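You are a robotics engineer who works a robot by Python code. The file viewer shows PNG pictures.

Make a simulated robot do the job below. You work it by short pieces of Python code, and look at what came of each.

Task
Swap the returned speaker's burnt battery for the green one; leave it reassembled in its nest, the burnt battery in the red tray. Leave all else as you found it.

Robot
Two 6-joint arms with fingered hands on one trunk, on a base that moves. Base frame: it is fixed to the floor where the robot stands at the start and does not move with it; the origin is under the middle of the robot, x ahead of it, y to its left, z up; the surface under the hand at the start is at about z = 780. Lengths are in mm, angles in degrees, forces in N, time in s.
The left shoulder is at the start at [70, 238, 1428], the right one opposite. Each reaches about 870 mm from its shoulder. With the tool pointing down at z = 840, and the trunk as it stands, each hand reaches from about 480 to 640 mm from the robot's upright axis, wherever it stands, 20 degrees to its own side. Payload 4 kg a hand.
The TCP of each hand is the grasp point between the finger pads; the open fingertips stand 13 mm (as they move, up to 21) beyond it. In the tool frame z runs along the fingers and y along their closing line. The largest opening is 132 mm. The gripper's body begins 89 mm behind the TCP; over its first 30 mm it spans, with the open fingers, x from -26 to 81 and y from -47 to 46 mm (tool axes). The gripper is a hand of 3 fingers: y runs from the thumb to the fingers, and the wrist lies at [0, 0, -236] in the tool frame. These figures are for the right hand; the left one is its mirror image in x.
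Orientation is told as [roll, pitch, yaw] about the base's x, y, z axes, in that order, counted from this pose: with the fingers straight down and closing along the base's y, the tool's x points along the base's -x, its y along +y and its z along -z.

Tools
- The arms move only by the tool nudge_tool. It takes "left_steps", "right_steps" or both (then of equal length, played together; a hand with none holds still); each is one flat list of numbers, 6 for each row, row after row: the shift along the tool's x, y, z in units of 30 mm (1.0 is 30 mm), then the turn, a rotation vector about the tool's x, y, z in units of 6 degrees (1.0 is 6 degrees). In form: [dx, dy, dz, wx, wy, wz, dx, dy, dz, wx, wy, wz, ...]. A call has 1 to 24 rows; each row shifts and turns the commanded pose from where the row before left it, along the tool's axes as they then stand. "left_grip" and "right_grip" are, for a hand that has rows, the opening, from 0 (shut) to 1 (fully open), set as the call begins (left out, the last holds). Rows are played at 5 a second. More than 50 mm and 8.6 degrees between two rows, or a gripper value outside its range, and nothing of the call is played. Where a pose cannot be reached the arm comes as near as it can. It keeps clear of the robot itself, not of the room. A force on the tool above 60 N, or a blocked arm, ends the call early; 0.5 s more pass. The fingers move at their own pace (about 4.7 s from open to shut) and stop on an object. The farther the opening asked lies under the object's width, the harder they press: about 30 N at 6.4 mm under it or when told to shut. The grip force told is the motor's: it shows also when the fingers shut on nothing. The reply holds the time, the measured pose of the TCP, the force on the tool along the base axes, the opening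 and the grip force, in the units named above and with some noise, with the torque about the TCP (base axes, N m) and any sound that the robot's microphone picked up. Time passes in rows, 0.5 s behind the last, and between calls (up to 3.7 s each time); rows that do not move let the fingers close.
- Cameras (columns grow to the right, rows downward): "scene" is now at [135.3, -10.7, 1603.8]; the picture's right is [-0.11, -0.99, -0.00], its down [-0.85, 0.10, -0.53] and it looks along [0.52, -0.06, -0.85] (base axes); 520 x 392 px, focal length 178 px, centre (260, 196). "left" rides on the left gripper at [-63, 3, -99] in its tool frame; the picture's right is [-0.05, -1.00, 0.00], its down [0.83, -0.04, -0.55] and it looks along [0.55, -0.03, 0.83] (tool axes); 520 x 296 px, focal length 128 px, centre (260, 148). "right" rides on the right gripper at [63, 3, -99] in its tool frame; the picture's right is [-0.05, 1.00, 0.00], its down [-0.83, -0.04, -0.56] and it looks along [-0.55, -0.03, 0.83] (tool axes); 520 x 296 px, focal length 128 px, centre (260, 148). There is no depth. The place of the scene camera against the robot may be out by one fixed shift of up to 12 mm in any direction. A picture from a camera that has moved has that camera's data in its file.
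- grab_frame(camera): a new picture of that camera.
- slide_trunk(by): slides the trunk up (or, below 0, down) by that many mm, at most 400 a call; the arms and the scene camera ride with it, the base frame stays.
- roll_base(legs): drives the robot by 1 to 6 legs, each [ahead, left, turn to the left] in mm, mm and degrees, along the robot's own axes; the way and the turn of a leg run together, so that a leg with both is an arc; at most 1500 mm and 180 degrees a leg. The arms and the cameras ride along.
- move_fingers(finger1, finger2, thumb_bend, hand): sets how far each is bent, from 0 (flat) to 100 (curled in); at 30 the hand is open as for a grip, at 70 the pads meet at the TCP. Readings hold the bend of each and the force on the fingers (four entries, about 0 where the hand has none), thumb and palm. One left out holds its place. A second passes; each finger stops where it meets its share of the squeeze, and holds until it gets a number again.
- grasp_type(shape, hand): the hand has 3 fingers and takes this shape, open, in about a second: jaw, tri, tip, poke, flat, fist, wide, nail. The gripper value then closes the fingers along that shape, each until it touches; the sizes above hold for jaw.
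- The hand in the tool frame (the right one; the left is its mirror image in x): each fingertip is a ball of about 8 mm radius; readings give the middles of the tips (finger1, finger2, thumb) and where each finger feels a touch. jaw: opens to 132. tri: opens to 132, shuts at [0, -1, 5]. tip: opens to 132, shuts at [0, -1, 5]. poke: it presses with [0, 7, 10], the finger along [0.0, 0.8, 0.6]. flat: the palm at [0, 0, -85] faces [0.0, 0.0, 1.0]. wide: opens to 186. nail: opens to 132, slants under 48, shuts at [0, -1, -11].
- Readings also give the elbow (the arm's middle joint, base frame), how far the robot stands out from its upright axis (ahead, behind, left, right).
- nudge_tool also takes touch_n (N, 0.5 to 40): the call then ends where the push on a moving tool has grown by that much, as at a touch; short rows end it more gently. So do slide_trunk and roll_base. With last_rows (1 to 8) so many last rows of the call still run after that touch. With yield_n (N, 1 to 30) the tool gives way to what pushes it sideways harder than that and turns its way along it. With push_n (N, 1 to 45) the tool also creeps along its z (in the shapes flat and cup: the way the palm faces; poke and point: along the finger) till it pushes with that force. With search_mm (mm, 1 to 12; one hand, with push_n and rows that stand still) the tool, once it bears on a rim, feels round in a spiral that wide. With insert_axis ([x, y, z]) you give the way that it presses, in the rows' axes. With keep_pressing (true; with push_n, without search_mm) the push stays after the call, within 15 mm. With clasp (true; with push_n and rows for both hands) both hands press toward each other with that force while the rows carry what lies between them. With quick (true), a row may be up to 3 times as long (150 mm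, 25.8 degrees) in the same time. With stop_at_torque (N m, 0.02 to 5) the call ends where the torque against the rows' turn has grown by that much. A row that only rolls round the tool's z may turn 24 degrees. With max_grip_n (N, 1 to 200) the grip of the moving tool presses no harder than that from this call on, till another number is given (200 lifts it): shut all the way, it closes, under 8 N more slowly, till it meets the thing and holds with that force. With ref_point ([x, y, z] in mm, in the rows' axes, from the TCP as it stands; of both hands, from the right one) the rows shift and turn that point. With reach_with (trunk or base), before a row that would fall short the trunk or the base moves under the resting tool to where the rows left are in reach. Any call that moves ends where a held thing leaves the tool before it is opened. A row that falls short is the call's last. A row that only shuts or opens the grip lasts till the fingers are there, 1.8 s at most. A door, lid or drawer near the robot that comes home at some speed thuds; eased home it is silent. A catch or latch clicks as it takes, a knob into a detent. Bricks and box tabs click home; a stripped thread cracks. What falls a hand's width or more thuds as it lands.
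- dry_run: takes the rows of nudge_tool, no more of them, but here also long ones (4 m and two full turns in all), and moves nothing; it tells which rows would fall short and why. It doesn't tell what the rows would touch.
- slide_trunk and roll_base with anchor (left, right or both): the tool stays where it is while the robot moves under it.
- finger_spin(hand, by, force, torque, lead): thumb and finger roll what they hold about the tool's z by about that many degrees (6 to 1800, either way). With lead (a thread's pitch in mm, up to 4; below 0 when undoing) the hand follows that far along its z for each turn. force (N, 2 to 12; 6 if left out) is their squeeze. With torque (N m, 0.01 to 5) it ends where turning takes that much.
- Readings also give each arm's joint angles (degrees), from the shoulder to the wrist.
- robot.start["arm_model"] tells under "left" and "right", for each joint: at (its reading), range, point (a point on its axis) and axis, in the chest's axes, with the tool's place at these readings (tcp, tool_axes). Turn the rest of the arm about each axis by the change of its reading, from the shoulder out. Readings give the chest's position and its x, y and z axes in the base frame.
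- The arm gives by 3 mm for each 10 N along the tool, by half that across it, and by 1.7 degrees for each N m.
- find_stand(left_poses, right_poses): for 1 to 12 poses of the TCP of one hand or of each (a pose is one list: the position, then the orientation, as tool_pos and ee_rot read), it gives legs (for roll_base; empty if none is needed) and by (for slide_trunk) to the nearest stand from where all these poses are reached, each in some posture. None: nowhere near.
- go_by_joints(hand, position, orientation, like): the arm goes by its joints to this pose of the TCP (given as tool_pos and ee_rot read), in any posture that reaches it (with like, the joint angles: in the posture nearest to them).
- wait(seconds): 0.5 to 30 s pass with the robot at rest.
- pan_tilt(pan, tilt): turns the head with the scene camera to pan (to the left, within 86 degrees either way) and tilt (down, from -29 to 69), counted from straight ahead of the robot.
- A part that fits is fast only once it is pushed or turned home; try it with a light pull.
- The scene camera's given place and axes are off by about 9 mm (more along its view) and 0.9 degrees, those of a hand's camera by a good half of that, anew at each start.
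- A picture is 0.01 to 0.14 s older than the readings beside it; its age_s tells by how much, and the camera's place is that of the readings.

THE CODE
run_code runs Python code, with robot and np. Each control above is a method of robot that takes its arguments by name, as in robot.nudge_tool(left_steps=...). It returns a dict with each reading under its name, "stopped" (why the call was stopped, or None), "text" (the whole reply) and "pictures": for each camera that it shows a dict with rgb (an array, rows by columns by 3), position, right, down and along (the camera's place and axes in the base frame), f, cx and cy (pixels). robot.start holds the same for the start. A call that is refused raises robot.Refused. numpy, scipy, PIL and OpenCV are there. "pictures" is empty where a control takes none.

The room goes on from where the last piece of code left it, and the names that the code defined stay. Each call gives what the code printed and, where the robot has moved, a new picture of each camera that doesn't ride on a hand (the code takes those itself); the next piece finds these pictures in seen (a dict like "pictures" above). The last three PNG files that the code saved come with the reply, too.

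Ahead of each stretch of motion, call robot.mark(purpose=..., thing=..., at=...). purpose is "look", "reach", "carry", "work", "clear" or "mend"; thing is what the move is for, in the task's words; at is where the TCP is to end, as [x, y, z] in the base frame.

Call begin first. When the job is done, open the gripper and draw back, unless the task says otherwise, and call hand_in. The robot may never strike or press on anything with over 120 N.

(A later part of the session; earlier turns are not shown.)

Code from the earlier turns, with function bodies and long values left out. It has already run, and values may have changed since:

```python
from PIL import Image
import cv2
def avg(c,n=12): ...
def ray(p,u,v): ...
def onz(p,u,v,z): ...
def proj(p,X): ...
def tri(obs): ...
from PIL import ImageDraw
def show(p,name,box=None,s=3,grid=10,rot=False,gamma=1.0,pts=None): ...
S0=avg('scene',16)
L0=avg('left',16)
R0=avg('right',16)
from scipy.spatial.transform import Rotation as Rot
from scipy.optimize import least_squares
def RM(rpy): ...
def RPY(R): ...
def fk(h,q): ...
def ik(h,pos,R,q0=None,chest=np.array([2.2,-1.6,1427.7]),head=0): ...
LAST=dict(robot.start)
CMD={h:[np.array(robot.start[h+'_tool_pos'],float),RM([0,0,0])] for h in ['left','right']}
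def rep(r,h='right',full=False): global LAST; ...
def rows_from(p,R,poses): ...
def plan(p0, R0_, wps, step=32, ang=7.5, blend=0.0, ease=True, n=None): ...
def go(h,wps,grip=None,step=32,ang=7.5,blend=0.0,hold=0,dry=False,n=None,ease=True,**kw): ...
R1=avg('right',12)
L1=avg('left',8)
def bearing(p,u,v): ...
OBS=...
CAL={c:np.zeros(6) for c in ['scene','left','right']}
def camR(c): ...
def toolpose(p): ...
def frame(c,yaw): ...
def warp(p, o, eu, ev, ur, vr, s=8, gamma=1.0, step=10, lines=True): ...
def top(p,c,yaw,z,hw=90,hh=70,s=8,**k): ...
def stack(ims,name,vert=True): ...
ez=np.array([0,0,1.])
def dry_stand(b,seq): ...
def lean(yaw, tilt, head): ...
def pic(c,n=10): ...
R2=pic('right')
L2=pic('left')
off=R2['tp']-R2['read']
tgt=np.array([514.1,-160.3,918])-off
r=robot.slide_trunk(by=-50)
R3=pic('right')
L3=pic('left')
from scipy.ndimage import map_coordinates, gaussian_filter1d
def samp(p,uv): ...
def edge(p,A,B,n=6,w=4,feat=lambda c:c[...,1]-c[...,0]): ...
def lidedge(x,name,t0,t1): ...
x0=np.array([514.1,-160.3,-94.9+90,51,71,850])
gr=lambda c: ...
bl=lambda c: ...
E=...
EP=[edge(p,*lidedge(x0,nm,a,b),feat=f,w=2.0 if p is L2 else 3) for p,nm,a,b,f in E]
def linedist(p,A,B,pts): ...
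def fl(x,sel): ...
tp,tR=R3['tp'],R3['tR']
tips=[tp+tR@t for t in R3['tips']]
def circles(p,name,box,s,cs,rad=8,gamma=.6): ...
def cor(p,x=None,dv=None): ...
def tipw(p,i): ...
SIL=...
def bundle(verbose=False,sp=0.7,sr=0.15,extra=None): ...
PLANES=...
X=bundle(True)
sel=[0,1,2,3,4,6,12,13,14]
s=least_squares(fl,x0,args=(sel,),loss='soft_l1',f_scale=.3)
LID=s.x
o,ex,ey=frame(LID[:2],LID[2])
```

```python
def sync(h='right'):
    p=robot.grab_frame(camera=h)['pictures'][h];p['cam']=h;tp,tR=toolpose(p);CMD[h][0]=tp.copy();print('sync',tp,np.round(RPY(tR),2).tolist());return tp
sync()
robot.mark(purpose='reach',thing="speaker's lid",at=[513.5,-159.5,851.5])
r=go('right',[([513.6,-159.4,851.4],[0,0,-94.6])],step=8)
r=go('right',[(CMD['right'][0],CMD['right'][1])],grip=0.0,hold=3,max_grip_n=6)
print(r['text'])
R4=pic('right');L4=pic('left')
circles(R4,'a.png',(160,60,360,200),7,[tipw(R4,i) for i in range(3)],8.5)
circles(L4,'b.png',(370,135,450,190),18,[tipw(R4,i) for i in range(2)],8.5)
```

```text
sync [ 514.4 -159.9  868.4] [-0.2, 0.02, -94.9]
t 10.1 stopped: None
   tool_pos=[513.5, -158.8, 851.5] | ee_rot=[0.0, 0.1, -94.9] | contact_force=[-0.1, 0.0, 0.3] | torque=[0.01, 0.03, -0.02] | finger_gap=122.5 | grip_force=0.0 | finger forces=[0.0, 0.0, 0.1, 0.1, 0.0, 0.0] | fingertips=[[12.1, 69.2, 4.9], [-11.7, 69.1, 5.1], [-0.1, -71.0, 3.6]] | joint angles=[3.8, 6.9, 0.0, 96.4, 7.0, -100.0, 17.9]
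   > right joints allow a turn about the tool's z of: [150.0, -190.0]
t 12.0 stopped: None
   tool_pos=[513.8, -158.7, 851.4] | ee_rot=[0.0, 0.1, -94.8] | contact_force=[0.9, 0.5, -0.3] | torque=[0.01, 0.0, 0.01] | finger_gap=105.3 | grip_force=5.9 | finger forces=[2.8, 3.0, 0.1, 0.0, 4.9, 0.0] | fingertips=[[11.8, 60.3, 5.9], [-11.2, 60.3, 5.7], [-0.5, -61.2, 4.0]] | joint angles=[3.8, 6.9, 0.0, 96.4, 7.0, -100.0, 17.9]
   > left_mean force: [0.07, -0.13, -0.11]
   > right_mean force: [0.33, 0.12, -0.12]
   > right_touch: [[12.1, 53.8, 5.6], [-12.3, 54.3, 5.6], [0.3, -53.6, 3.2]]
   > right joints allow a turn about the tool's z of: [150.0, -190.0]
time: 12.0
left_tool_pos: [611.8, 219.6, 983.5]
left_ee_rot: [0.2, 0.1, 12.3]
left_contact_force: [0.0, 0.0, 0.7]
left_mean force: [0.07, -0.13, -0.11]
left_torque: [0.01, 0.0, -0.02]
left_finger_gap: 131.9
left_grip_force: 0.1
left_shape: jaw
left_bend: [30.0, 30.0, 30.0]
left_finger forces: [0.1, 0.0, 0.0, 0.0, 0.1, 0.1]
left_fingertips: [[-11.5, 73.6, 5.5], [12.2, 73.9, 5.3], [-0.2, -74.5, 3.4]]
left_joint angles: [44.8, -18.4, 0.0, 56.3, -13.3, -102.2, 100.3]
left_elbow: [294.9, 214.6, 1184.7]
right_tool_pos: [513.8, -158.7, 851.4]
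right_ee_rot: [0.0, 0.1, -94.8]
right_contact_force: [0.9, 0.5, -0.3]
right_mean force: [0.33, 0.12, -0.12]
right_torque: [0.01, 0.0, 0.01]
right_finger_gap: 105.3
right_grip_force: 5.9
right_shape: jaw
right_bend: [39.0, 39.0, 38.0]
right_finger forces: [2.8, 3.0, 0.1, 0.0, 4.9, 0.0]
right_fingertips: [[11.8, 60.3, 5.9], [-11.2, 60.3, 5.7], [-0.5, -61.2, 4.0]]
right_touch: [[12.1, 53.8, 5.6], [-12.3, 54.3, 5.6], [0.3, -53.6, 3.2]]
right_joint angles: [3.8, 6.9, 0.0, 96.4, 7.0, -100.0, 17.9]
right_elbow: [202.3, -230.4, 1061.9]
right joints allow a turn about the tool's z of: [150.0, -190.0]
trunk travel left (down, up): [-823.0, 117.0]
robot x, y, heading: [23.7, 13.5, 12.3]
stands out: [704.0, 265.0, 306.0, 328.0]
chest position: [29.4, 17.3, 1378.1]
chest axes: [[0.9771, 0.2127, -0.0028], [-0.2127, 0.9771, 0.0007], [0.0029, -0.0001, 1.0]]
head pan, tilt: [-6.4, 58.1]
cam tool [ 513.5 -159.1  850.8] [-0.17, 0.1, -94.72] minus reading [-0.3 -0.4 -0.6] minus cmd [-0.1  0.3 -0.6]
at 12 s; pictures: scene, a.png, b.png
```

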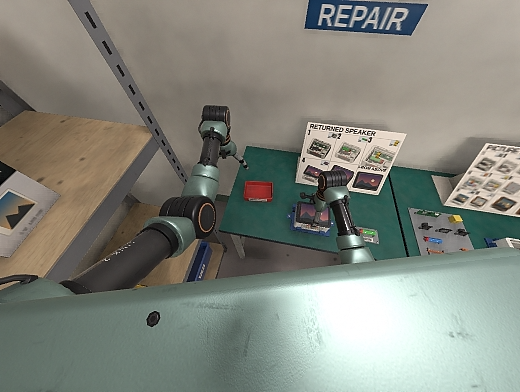

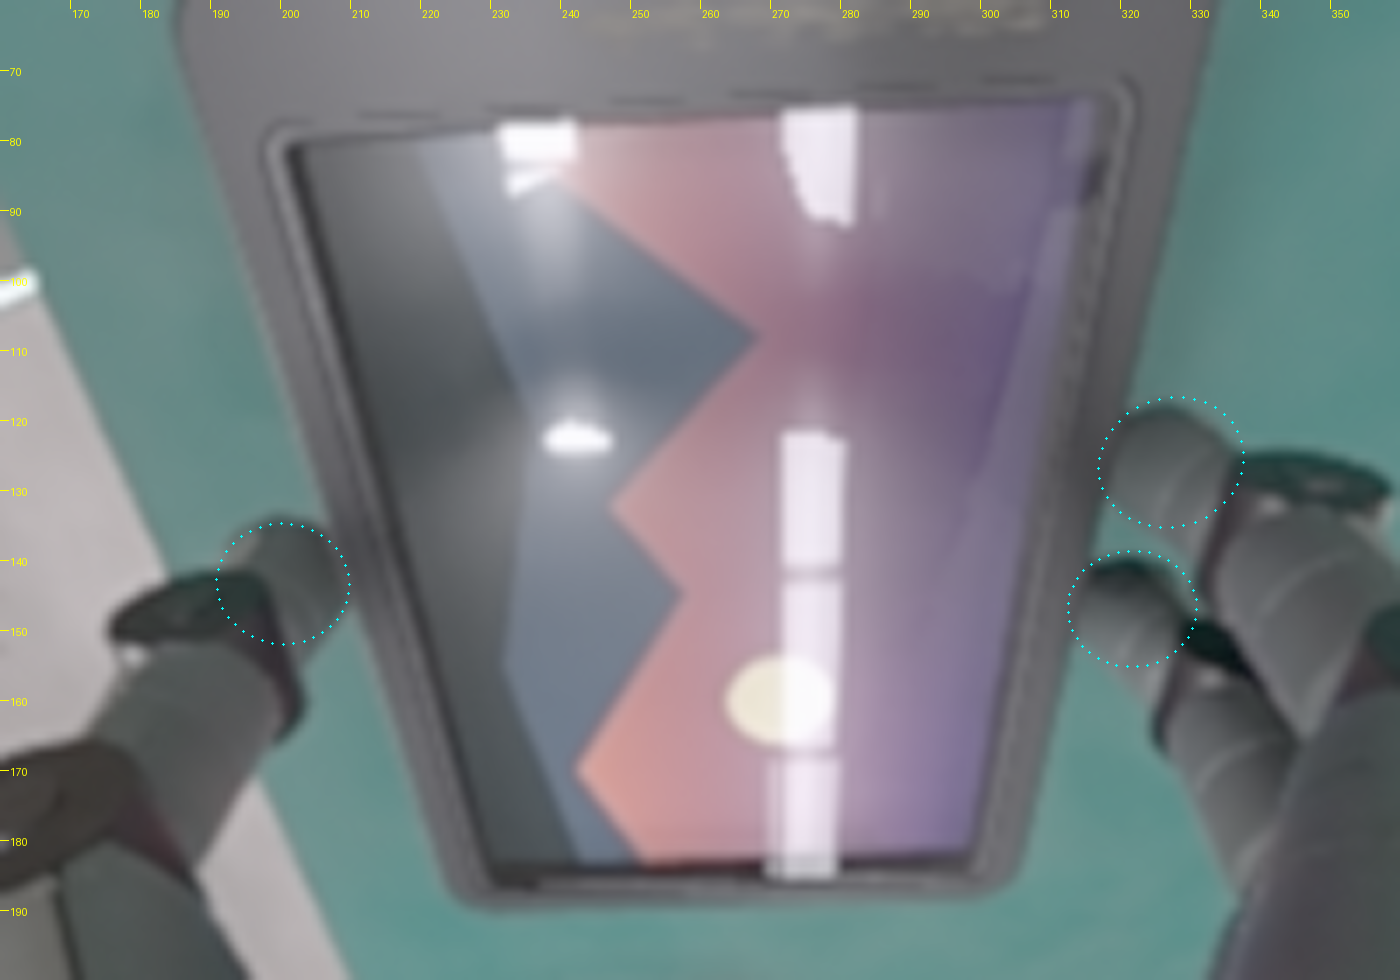

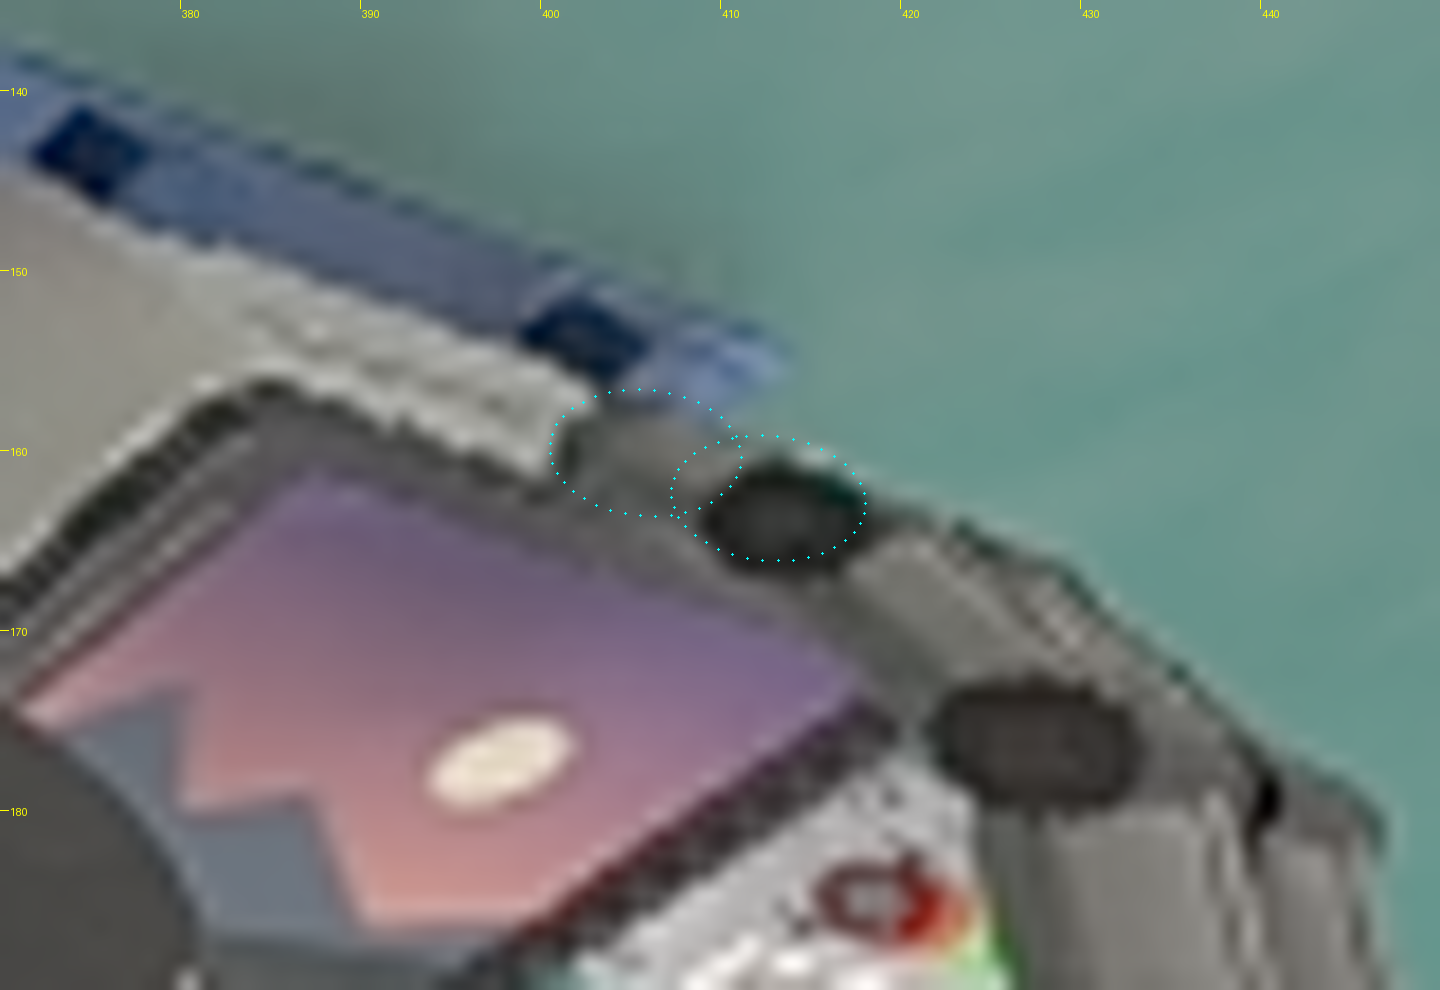

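```python
LIDGRIP=[R4['tp'].copy(),R4['tR'].copy(),CMD['right'][0].copy(),CMD['right'][1].copy()]
robot.mark(purpose='work',thing="speaker's lid",at=[513.5,-159.5,859])
p0,Rg=CMD['right'][0].copy(),CMD['right'][1].copy()
def play(h,poses,grip=None,**kw):
    a={h+'_steps':rows_from(CMD[h][0],CMD[h][1],poses)}
    if grip is not None: a[h+'_grip']=float(grip)
    r=robot.nudge_tool(**a,**kw);CMD[h]=[poses[-1][0].copy(),poses[-1][1].copy()];rep(r,h)
    if r['stopped'] or 'push_n' in kw or 'yield_n' in kw: sync(h)
    return r
r=play('right',[(p0+[0,0,z],Rg) for z in [0,0,0,1.5,3,4.5,6,7.5,7.5,7.5]],grip=0,max_grip_n=18)
R5=pic('right');L5=pic('left')
circles(R5,'a.png',(160,0,360,200),6,[tipw(R5,i) for i in range(3)],8.5)
show(cor(L4),'b.png',(345,125,435,190),14,gamma=.7)
show(cor(L5),'c.png',(345,125,435,190),14,gamma=.7)
```

```text
t 14.1 stopped: None
   tool_pos=[513.6, -159.8, 856.2] | ee_rot=[-0.1, 0.0, -94.8] | contact_force=[0.2, 0.7, -3.5] | torque=[-0.02, 0.0, 0.0] | finger_gap=102.3 | grip_force=18.3 | finger forces=[8.3, 8.3, 0.1, 0.0, 16.7, 0.0] | fingertips=[[12.4, 58.5, 6.3], [-11.6, 59.0, 6.3], [0.2, -61.1, 5.0]] | joint angles=[3.9, 7.0, 0.0, 97.4, 7.2, -101.0, 18.1]
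   > left_mean force: [0.02, -0.3, 0.09]
   > right_mean force: [0.1, 0.01, -3.88]
   > right_touch: [[11.6, 53.3, 5.8], [-11.8, 52.8, 6.0], [-0.3, -55.4, 3.4]]
   > right joints allow a turn about the tool's z of: [150.0, -190.0]
cam tool [ 514.8 -159.2  858.5] [-0.24, 0.07, -94.88] minus reading [1.2 0.6 2.3] minus cmd [ 1.2  0.2 -0.4]
at 14 s; pictures: scene, a.png, b.png, c.png
```

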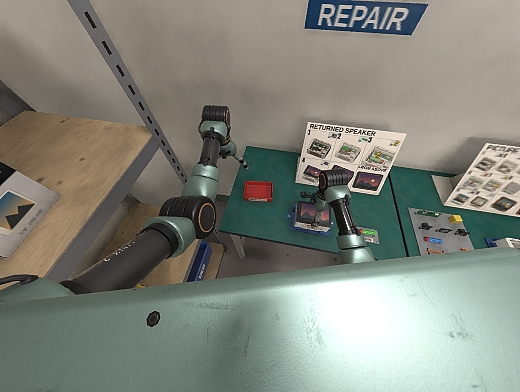

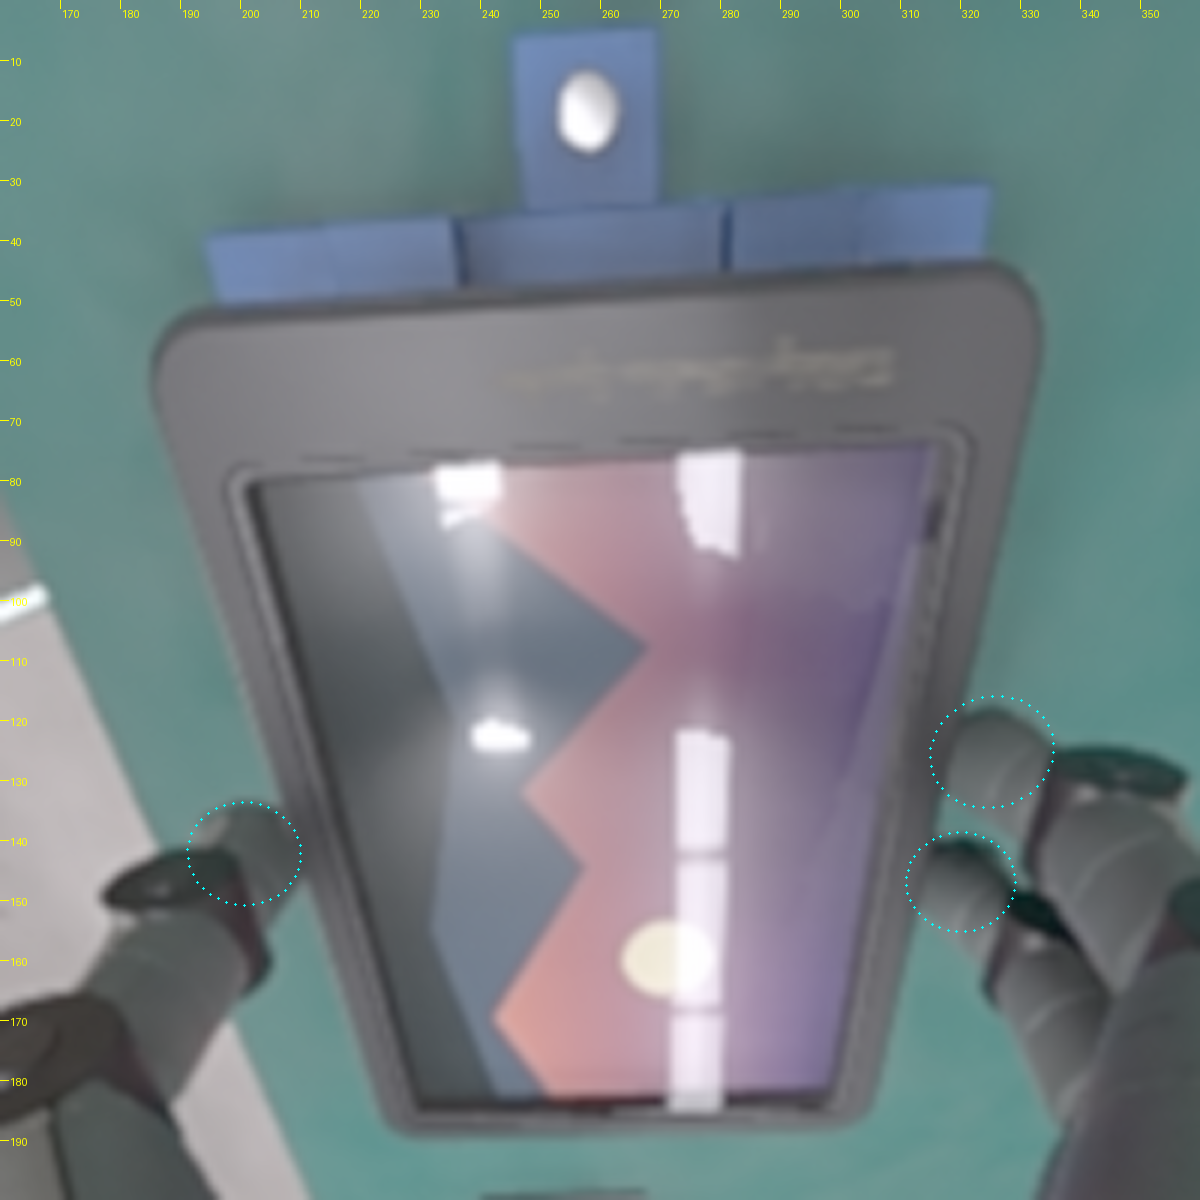

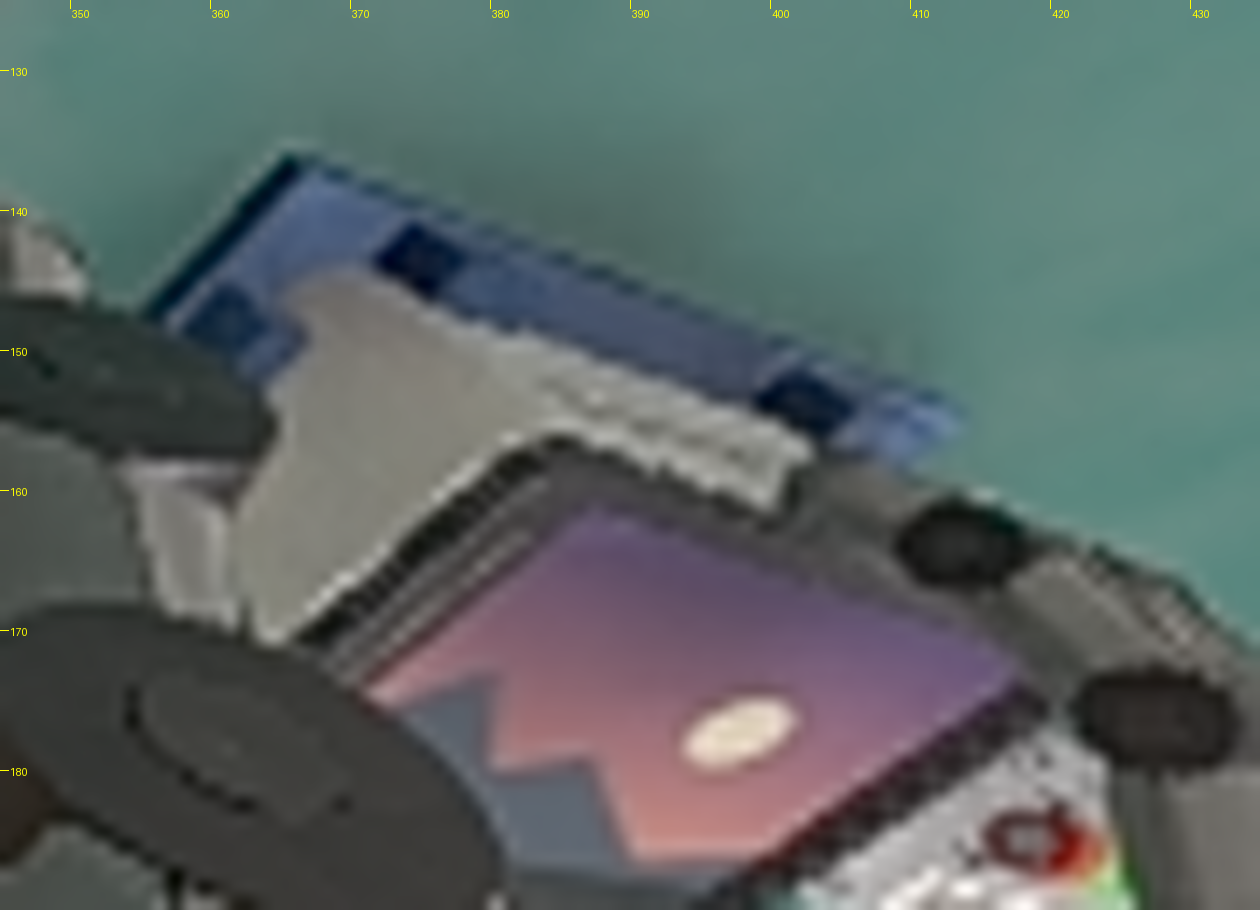

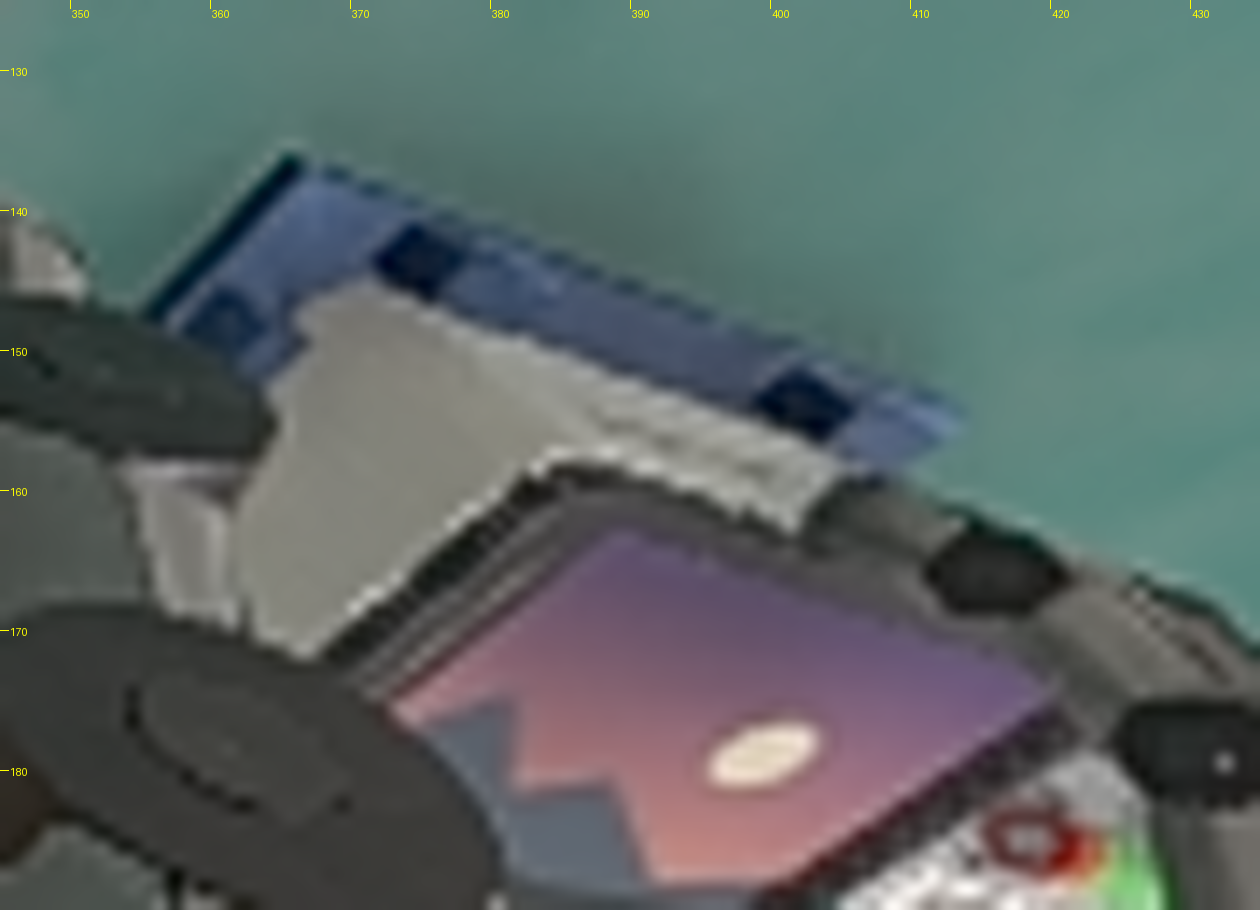

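```python
S5=pic('scene',16)
A,B=X['cardL'],X['cardR']
eu=(B-A)/np.linalg.norm(B-A)
show(cor(S5),'c.png',(285,120,405,245),11)
# card plane from the sun printed in panel 4
Xs,res=tri([(cor(S0),279.8,169),(cor(R1),436.7,127.3),(cor(L0),423.5,22.5)]);print(Xs,res)
ev=Xs-A;ev-=eu*(ev@eu);ev/=np.linalg.norm(ev);print(np.round(ev,3).tolist())
ims=[warp(p,A,eu,ev,(-10,430),(300,-10),3.3,lines=False,step=50) for p in (R1,R4)]
ims[0].save('a.png');ims[1].save('b.png')
```

```text
[ 746.5 -182.4  846.6] [array([ 0. , -0.1]), array([-0.3, -0.3]), array([-0.1,  0.2])]
[0.481, -0.038, 0.876]
at 14 s; pictures: c.png, a.png, b.png
```

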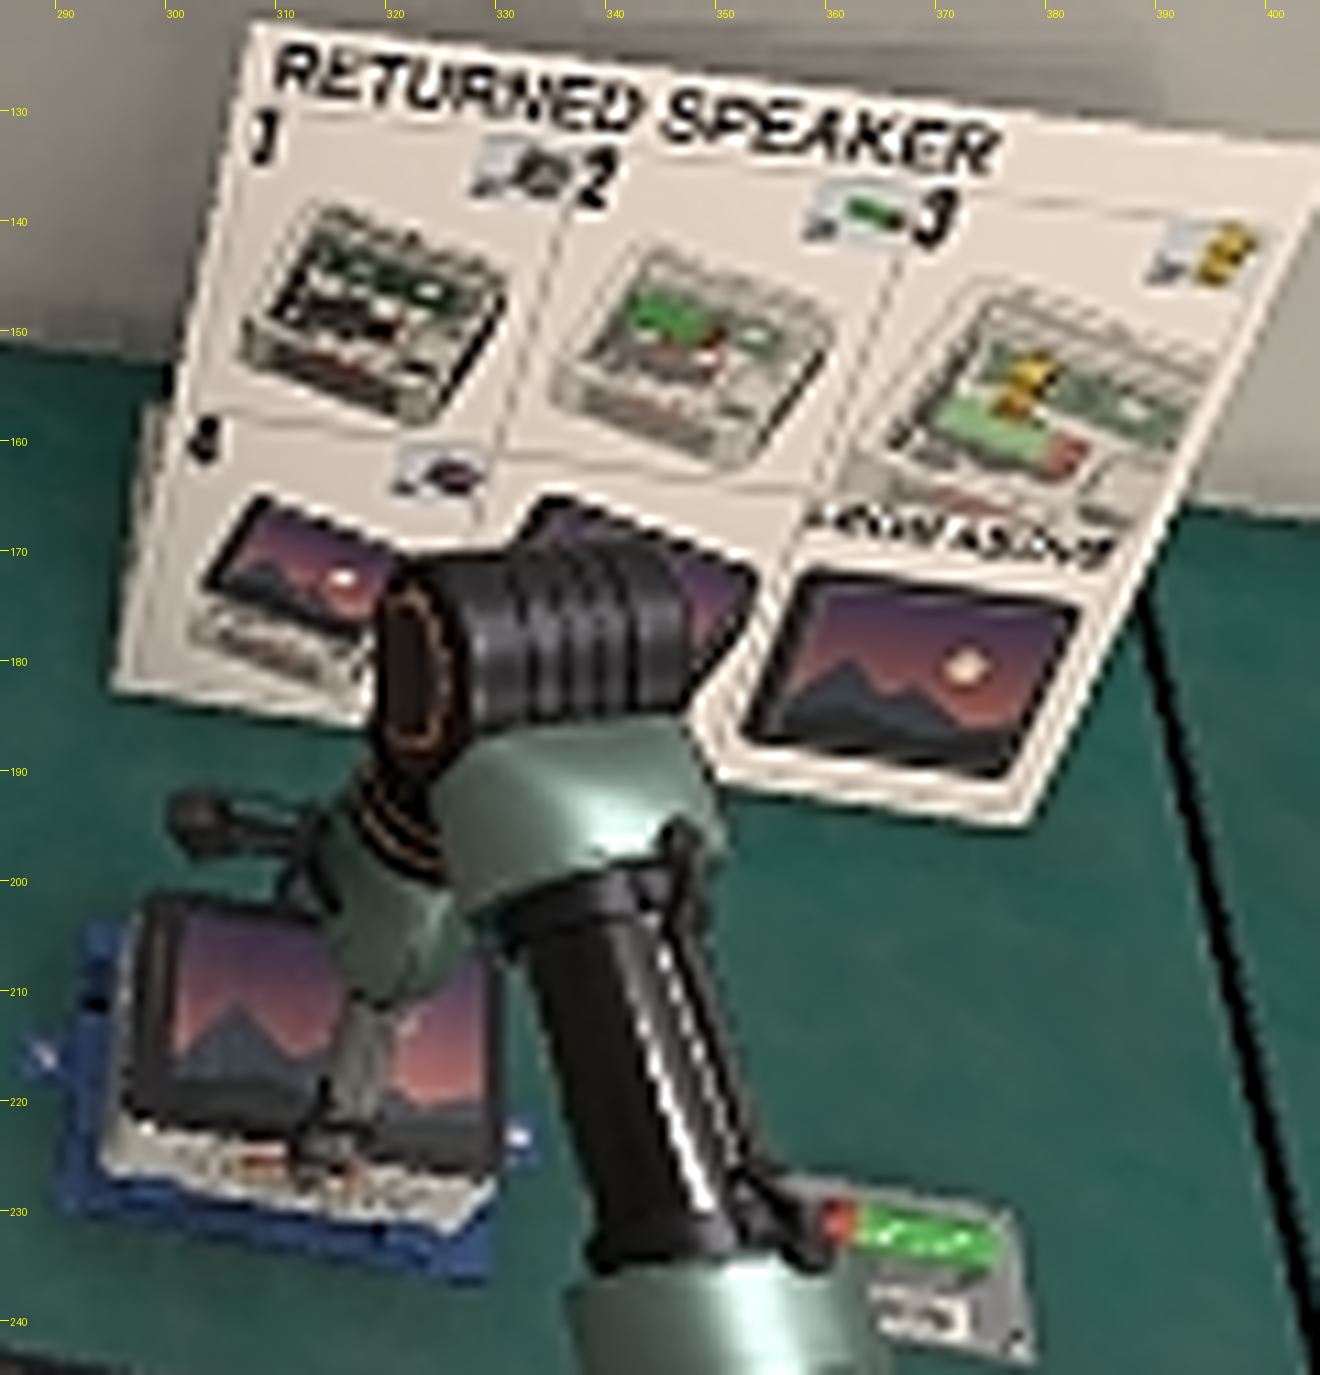

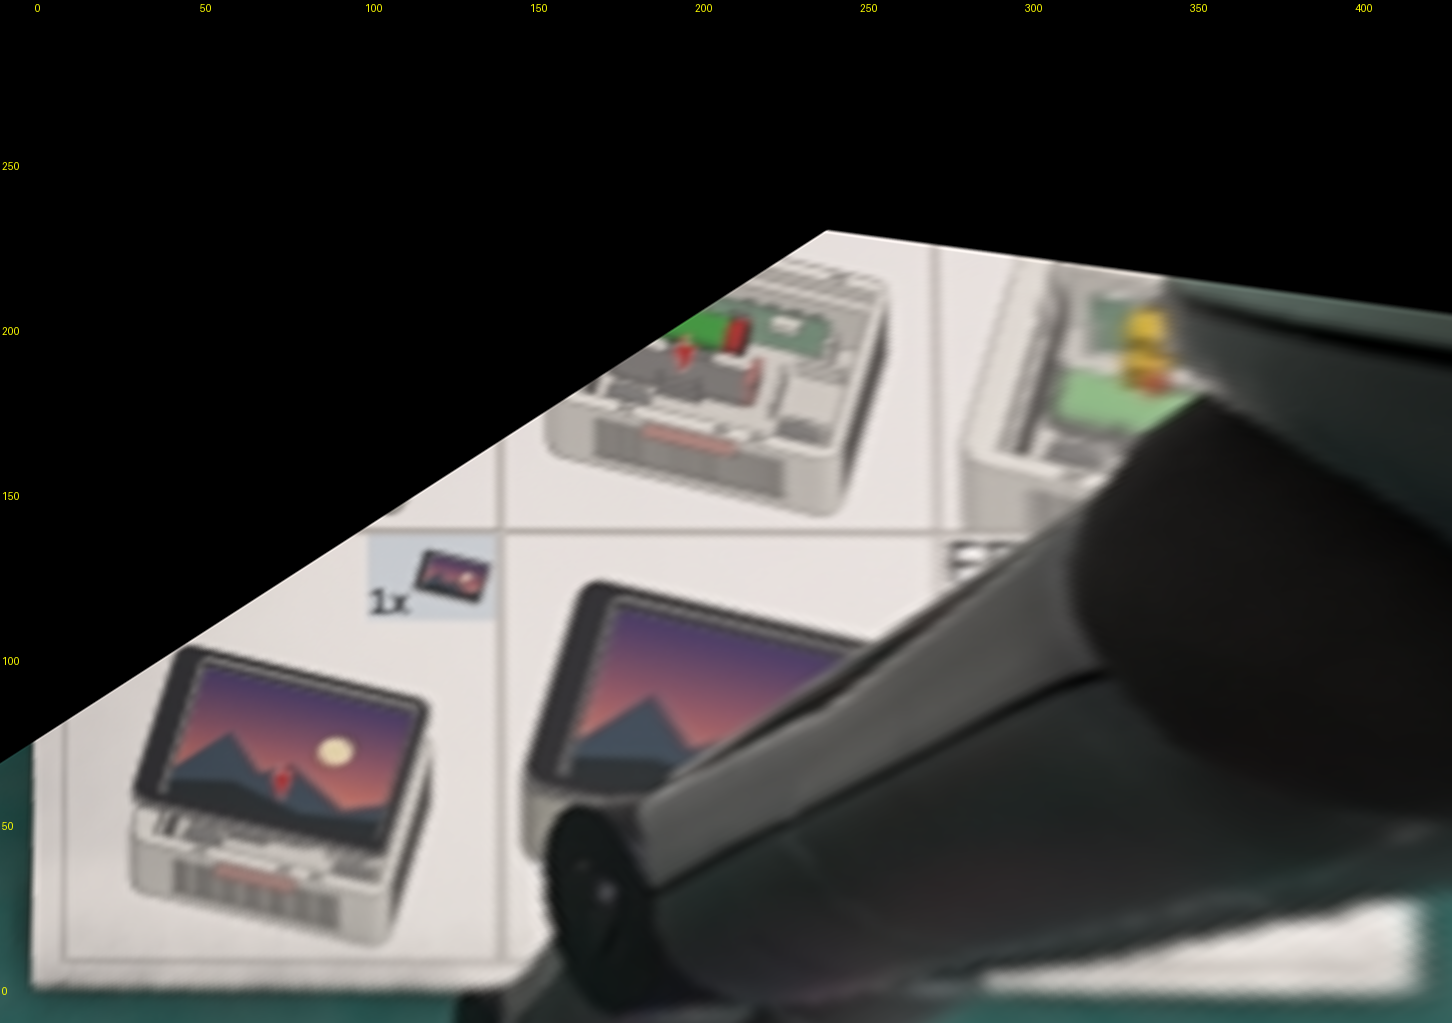

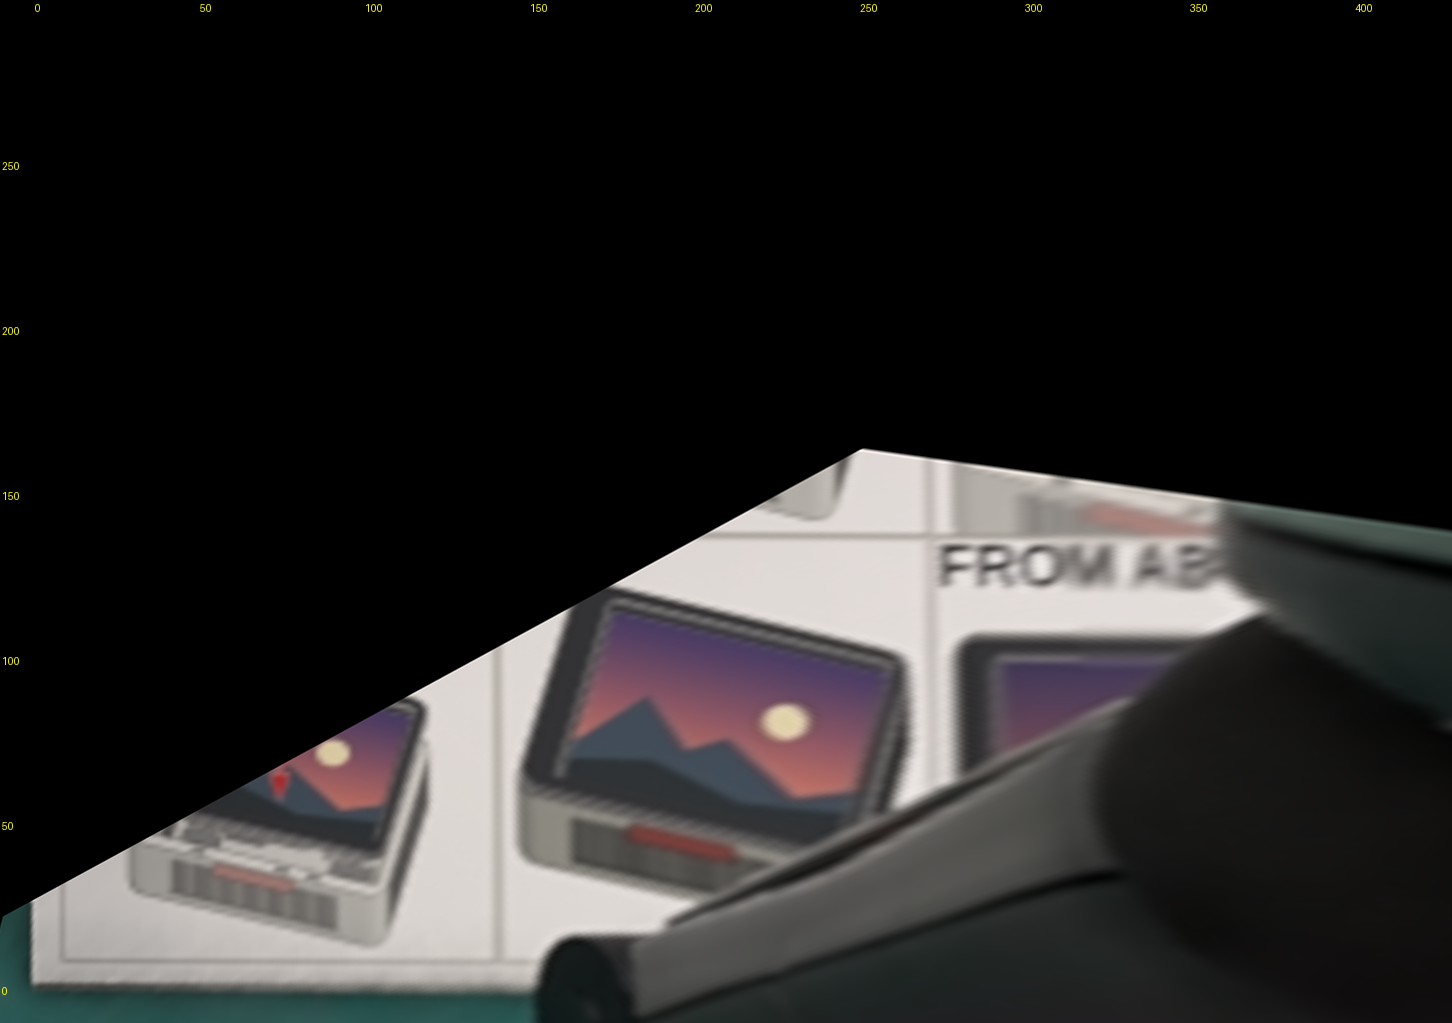

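```python
robot.mark(purpose='work',thing="speaker's lid",at=[513.5,-159.5,855])
r=play('right',[(p0+[0,0,z],Rg) for z in [6,4,4,4,4]],grip=0,max_grip_n=4)
R6=pic('right');L6=pic('left')
circles(R6,'a.png',(160,60,360,200),7,[tipw(R6,i) for i in range(3)],7.5)
show(cor(L6),'c.png',(345,125,435,190),14,gamma=.7)
```

```text
t 15.6 stopped: None
   tool_pos=[515.0, -159.2, 853.3] | ee_rot=[0.0, 0.0, -94.8] | contact_force=[0.6, 0.4, -3.7] | torque=[-0.05, 0.01, 0.01] | finger_gap=102.9 | grip_force=4.0 | finger forces=[2.3, 2.5, 0.0, 0.0, 4.1, 0.0] | fingertips=[[12.2, 59.2, 4.6], [-12.4, 59.3, 4.7], [-0.4, -62.5, 4.8]] | joint angles=[3.7, 7.0, 0.0, 97.0, 7.1, -100.4, 18.0]
   > left_mean force: [0.48, 0.16, 0.15]
   > right_mean force: [0.43, 0.04, -3.84]
   > right_touch: [[11.5, 52.6, 4.7], [-12.0, 52.6, 5.0], [0.2, -54.7, 3.4]]
   > right joints allow a turn about the tool's z of: [150.0, -190.0]
cam tool [ 514.7 -159.9  853.6] [-0.18, 0.01, -94.82] minus reading [-0.3 -0.7  0.3] minus cmd [ 1.1 -0.5 -1.8]
at 16 s; pictures: scene, a.png, c.png
```

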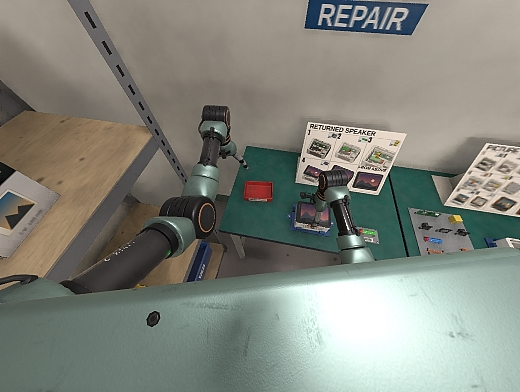

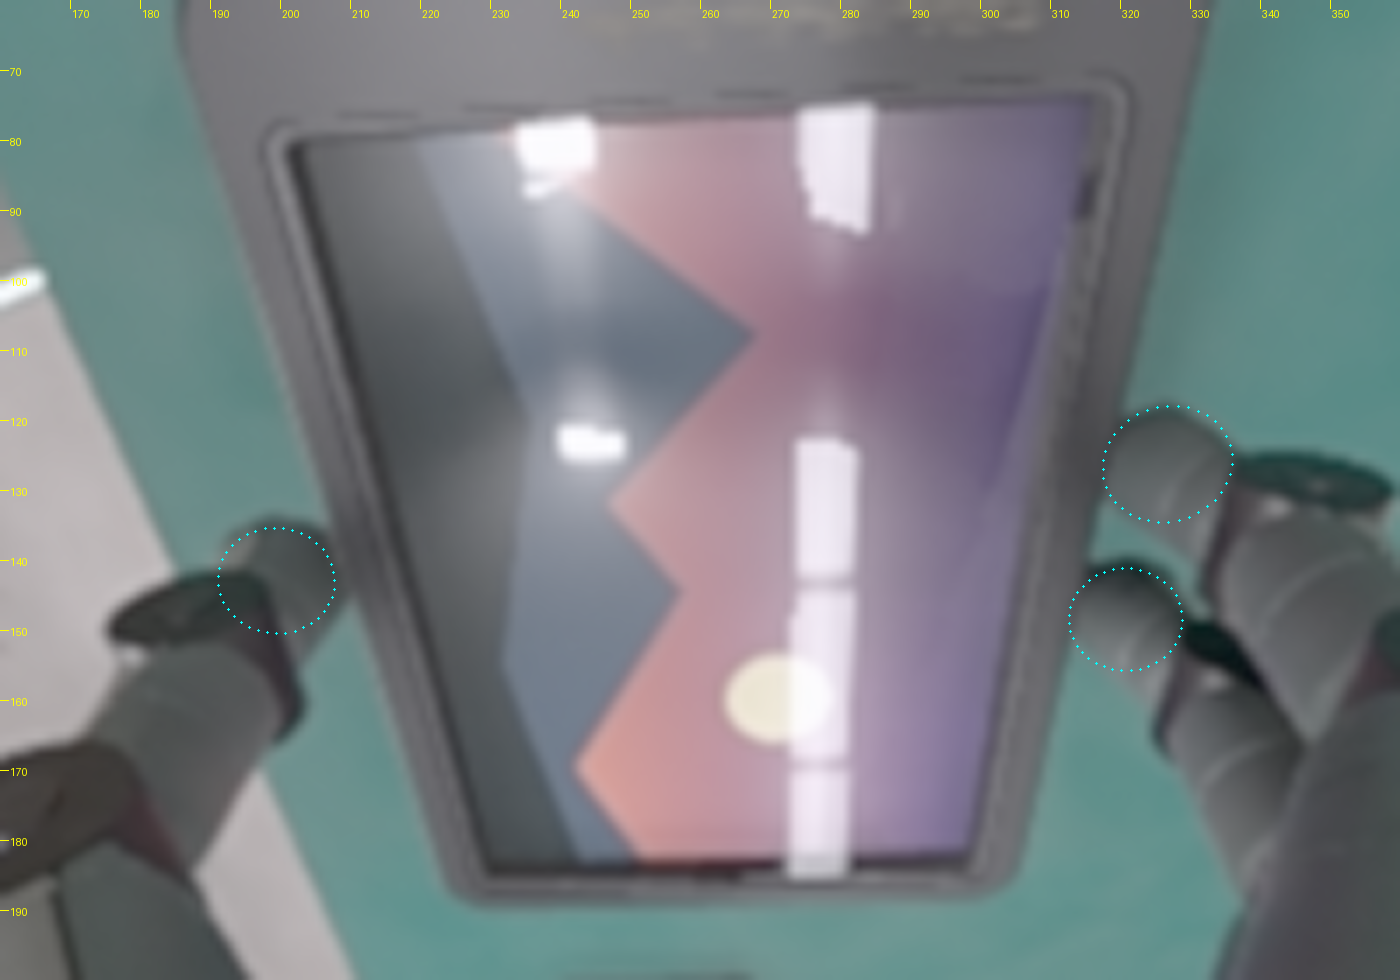

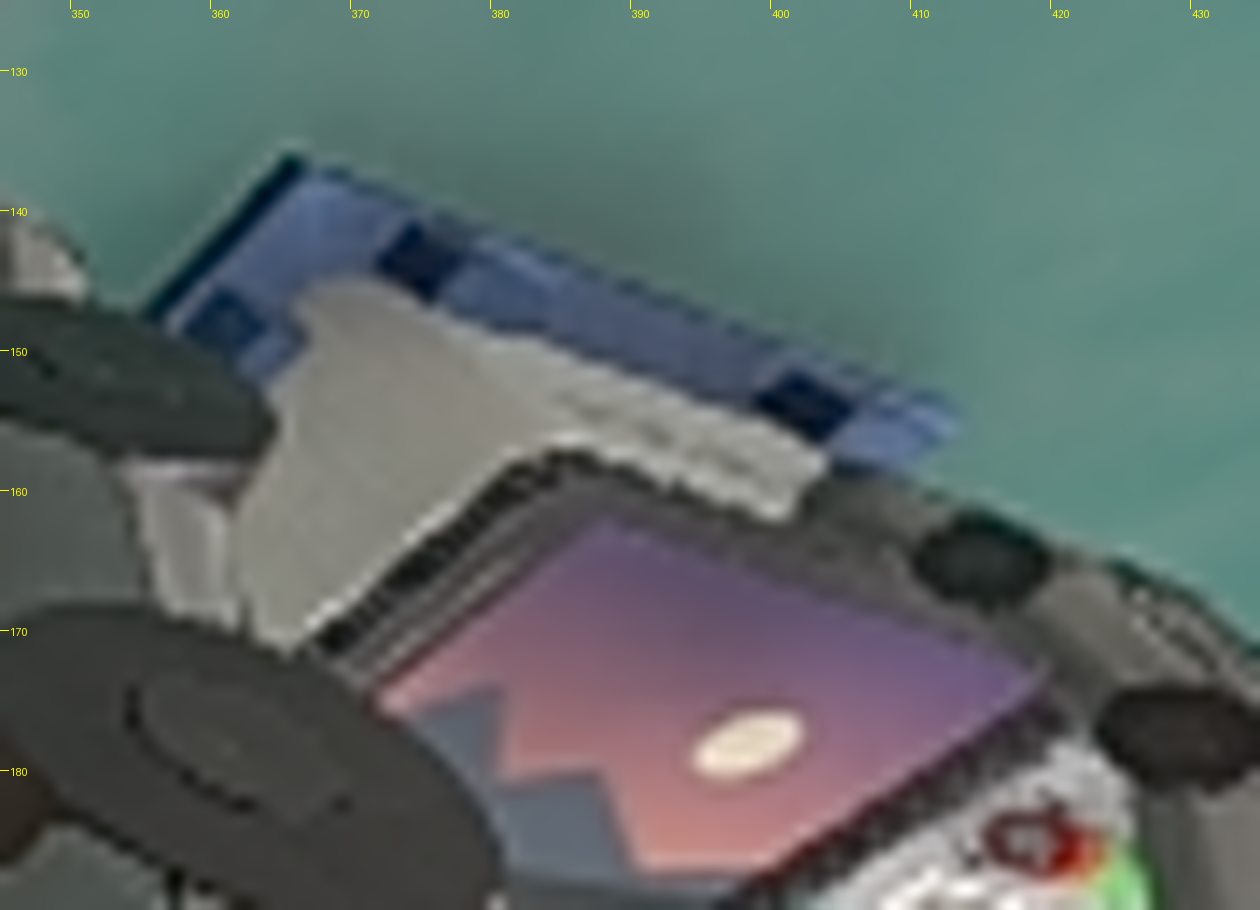

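```python
def crop(p,box,s,lo=20,hi=130):
    a=np.clip((p['rgb'][box[1]:box[3],box[0]:box[2]]-lo)/(hi-lo),0,1)*255
    return Image.fromarray(np.clip(cv2.resize(a.astype(np.float32),None,fx=s,fy=s,interpolation=cv2.INTER_CUBIC),0,255).astype(np.uint8))
R6=pic('right',24);L6=pic('left',24);S6=pic('scene',24)
stack([crop(R6,(182,120,226,165),16),crop(R6,(300,112,344,162),16)],'a.png',False)
stack([crop(L6,(385,148,425,175),30,10,170)],'b.png',False)
stack([crop(S6,(302,214,328,234),45,10,230)],'c.png',False)
# lid width seen at the grip, as a function of the top's depth below the TCP
q=cor(R6);tp,tR=R6['tp'],R6['tR']
xl=LID.copy();xl[5]+=3;xl[0]+=1
for zt in [-3,-1,1,3]:
    ys=[]
    for nm in 'FN':
        pts=np.r_[edge(R6,*lidedge(xl,nm,28,55),n=3),edge(R6,*lidedge(xl,nm,-55,-28),n=3)]
        o_=tR.T@(q['position']-tp);Y=[]
        for u,v in pts:
            d=tR.T@ray(q,u,v);Y.append((o_+d*(zt-o_[2])/d[2])[1])
        ys.append(np.mean(Y))
    print(zt,np.round(ys,2).tolist(),round(ys[0]-ys[1],2))
```

```text
cam tool [ 514.7 -159.9  853.6] [-0.18, 0.01, -94.82] minus reading [-0.3 -0.7  0.3] minus cmd [ 1.1 -0.5 -1.8]
-3 [48.4, -49.26] 97.65
-1 [49.36, -50.24] 99.6
1 [50.32, -51.22] 101.54
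3 [51.28, -52.21] 103.49
at 16 s; pictures: a.png, b.png, c.png
```

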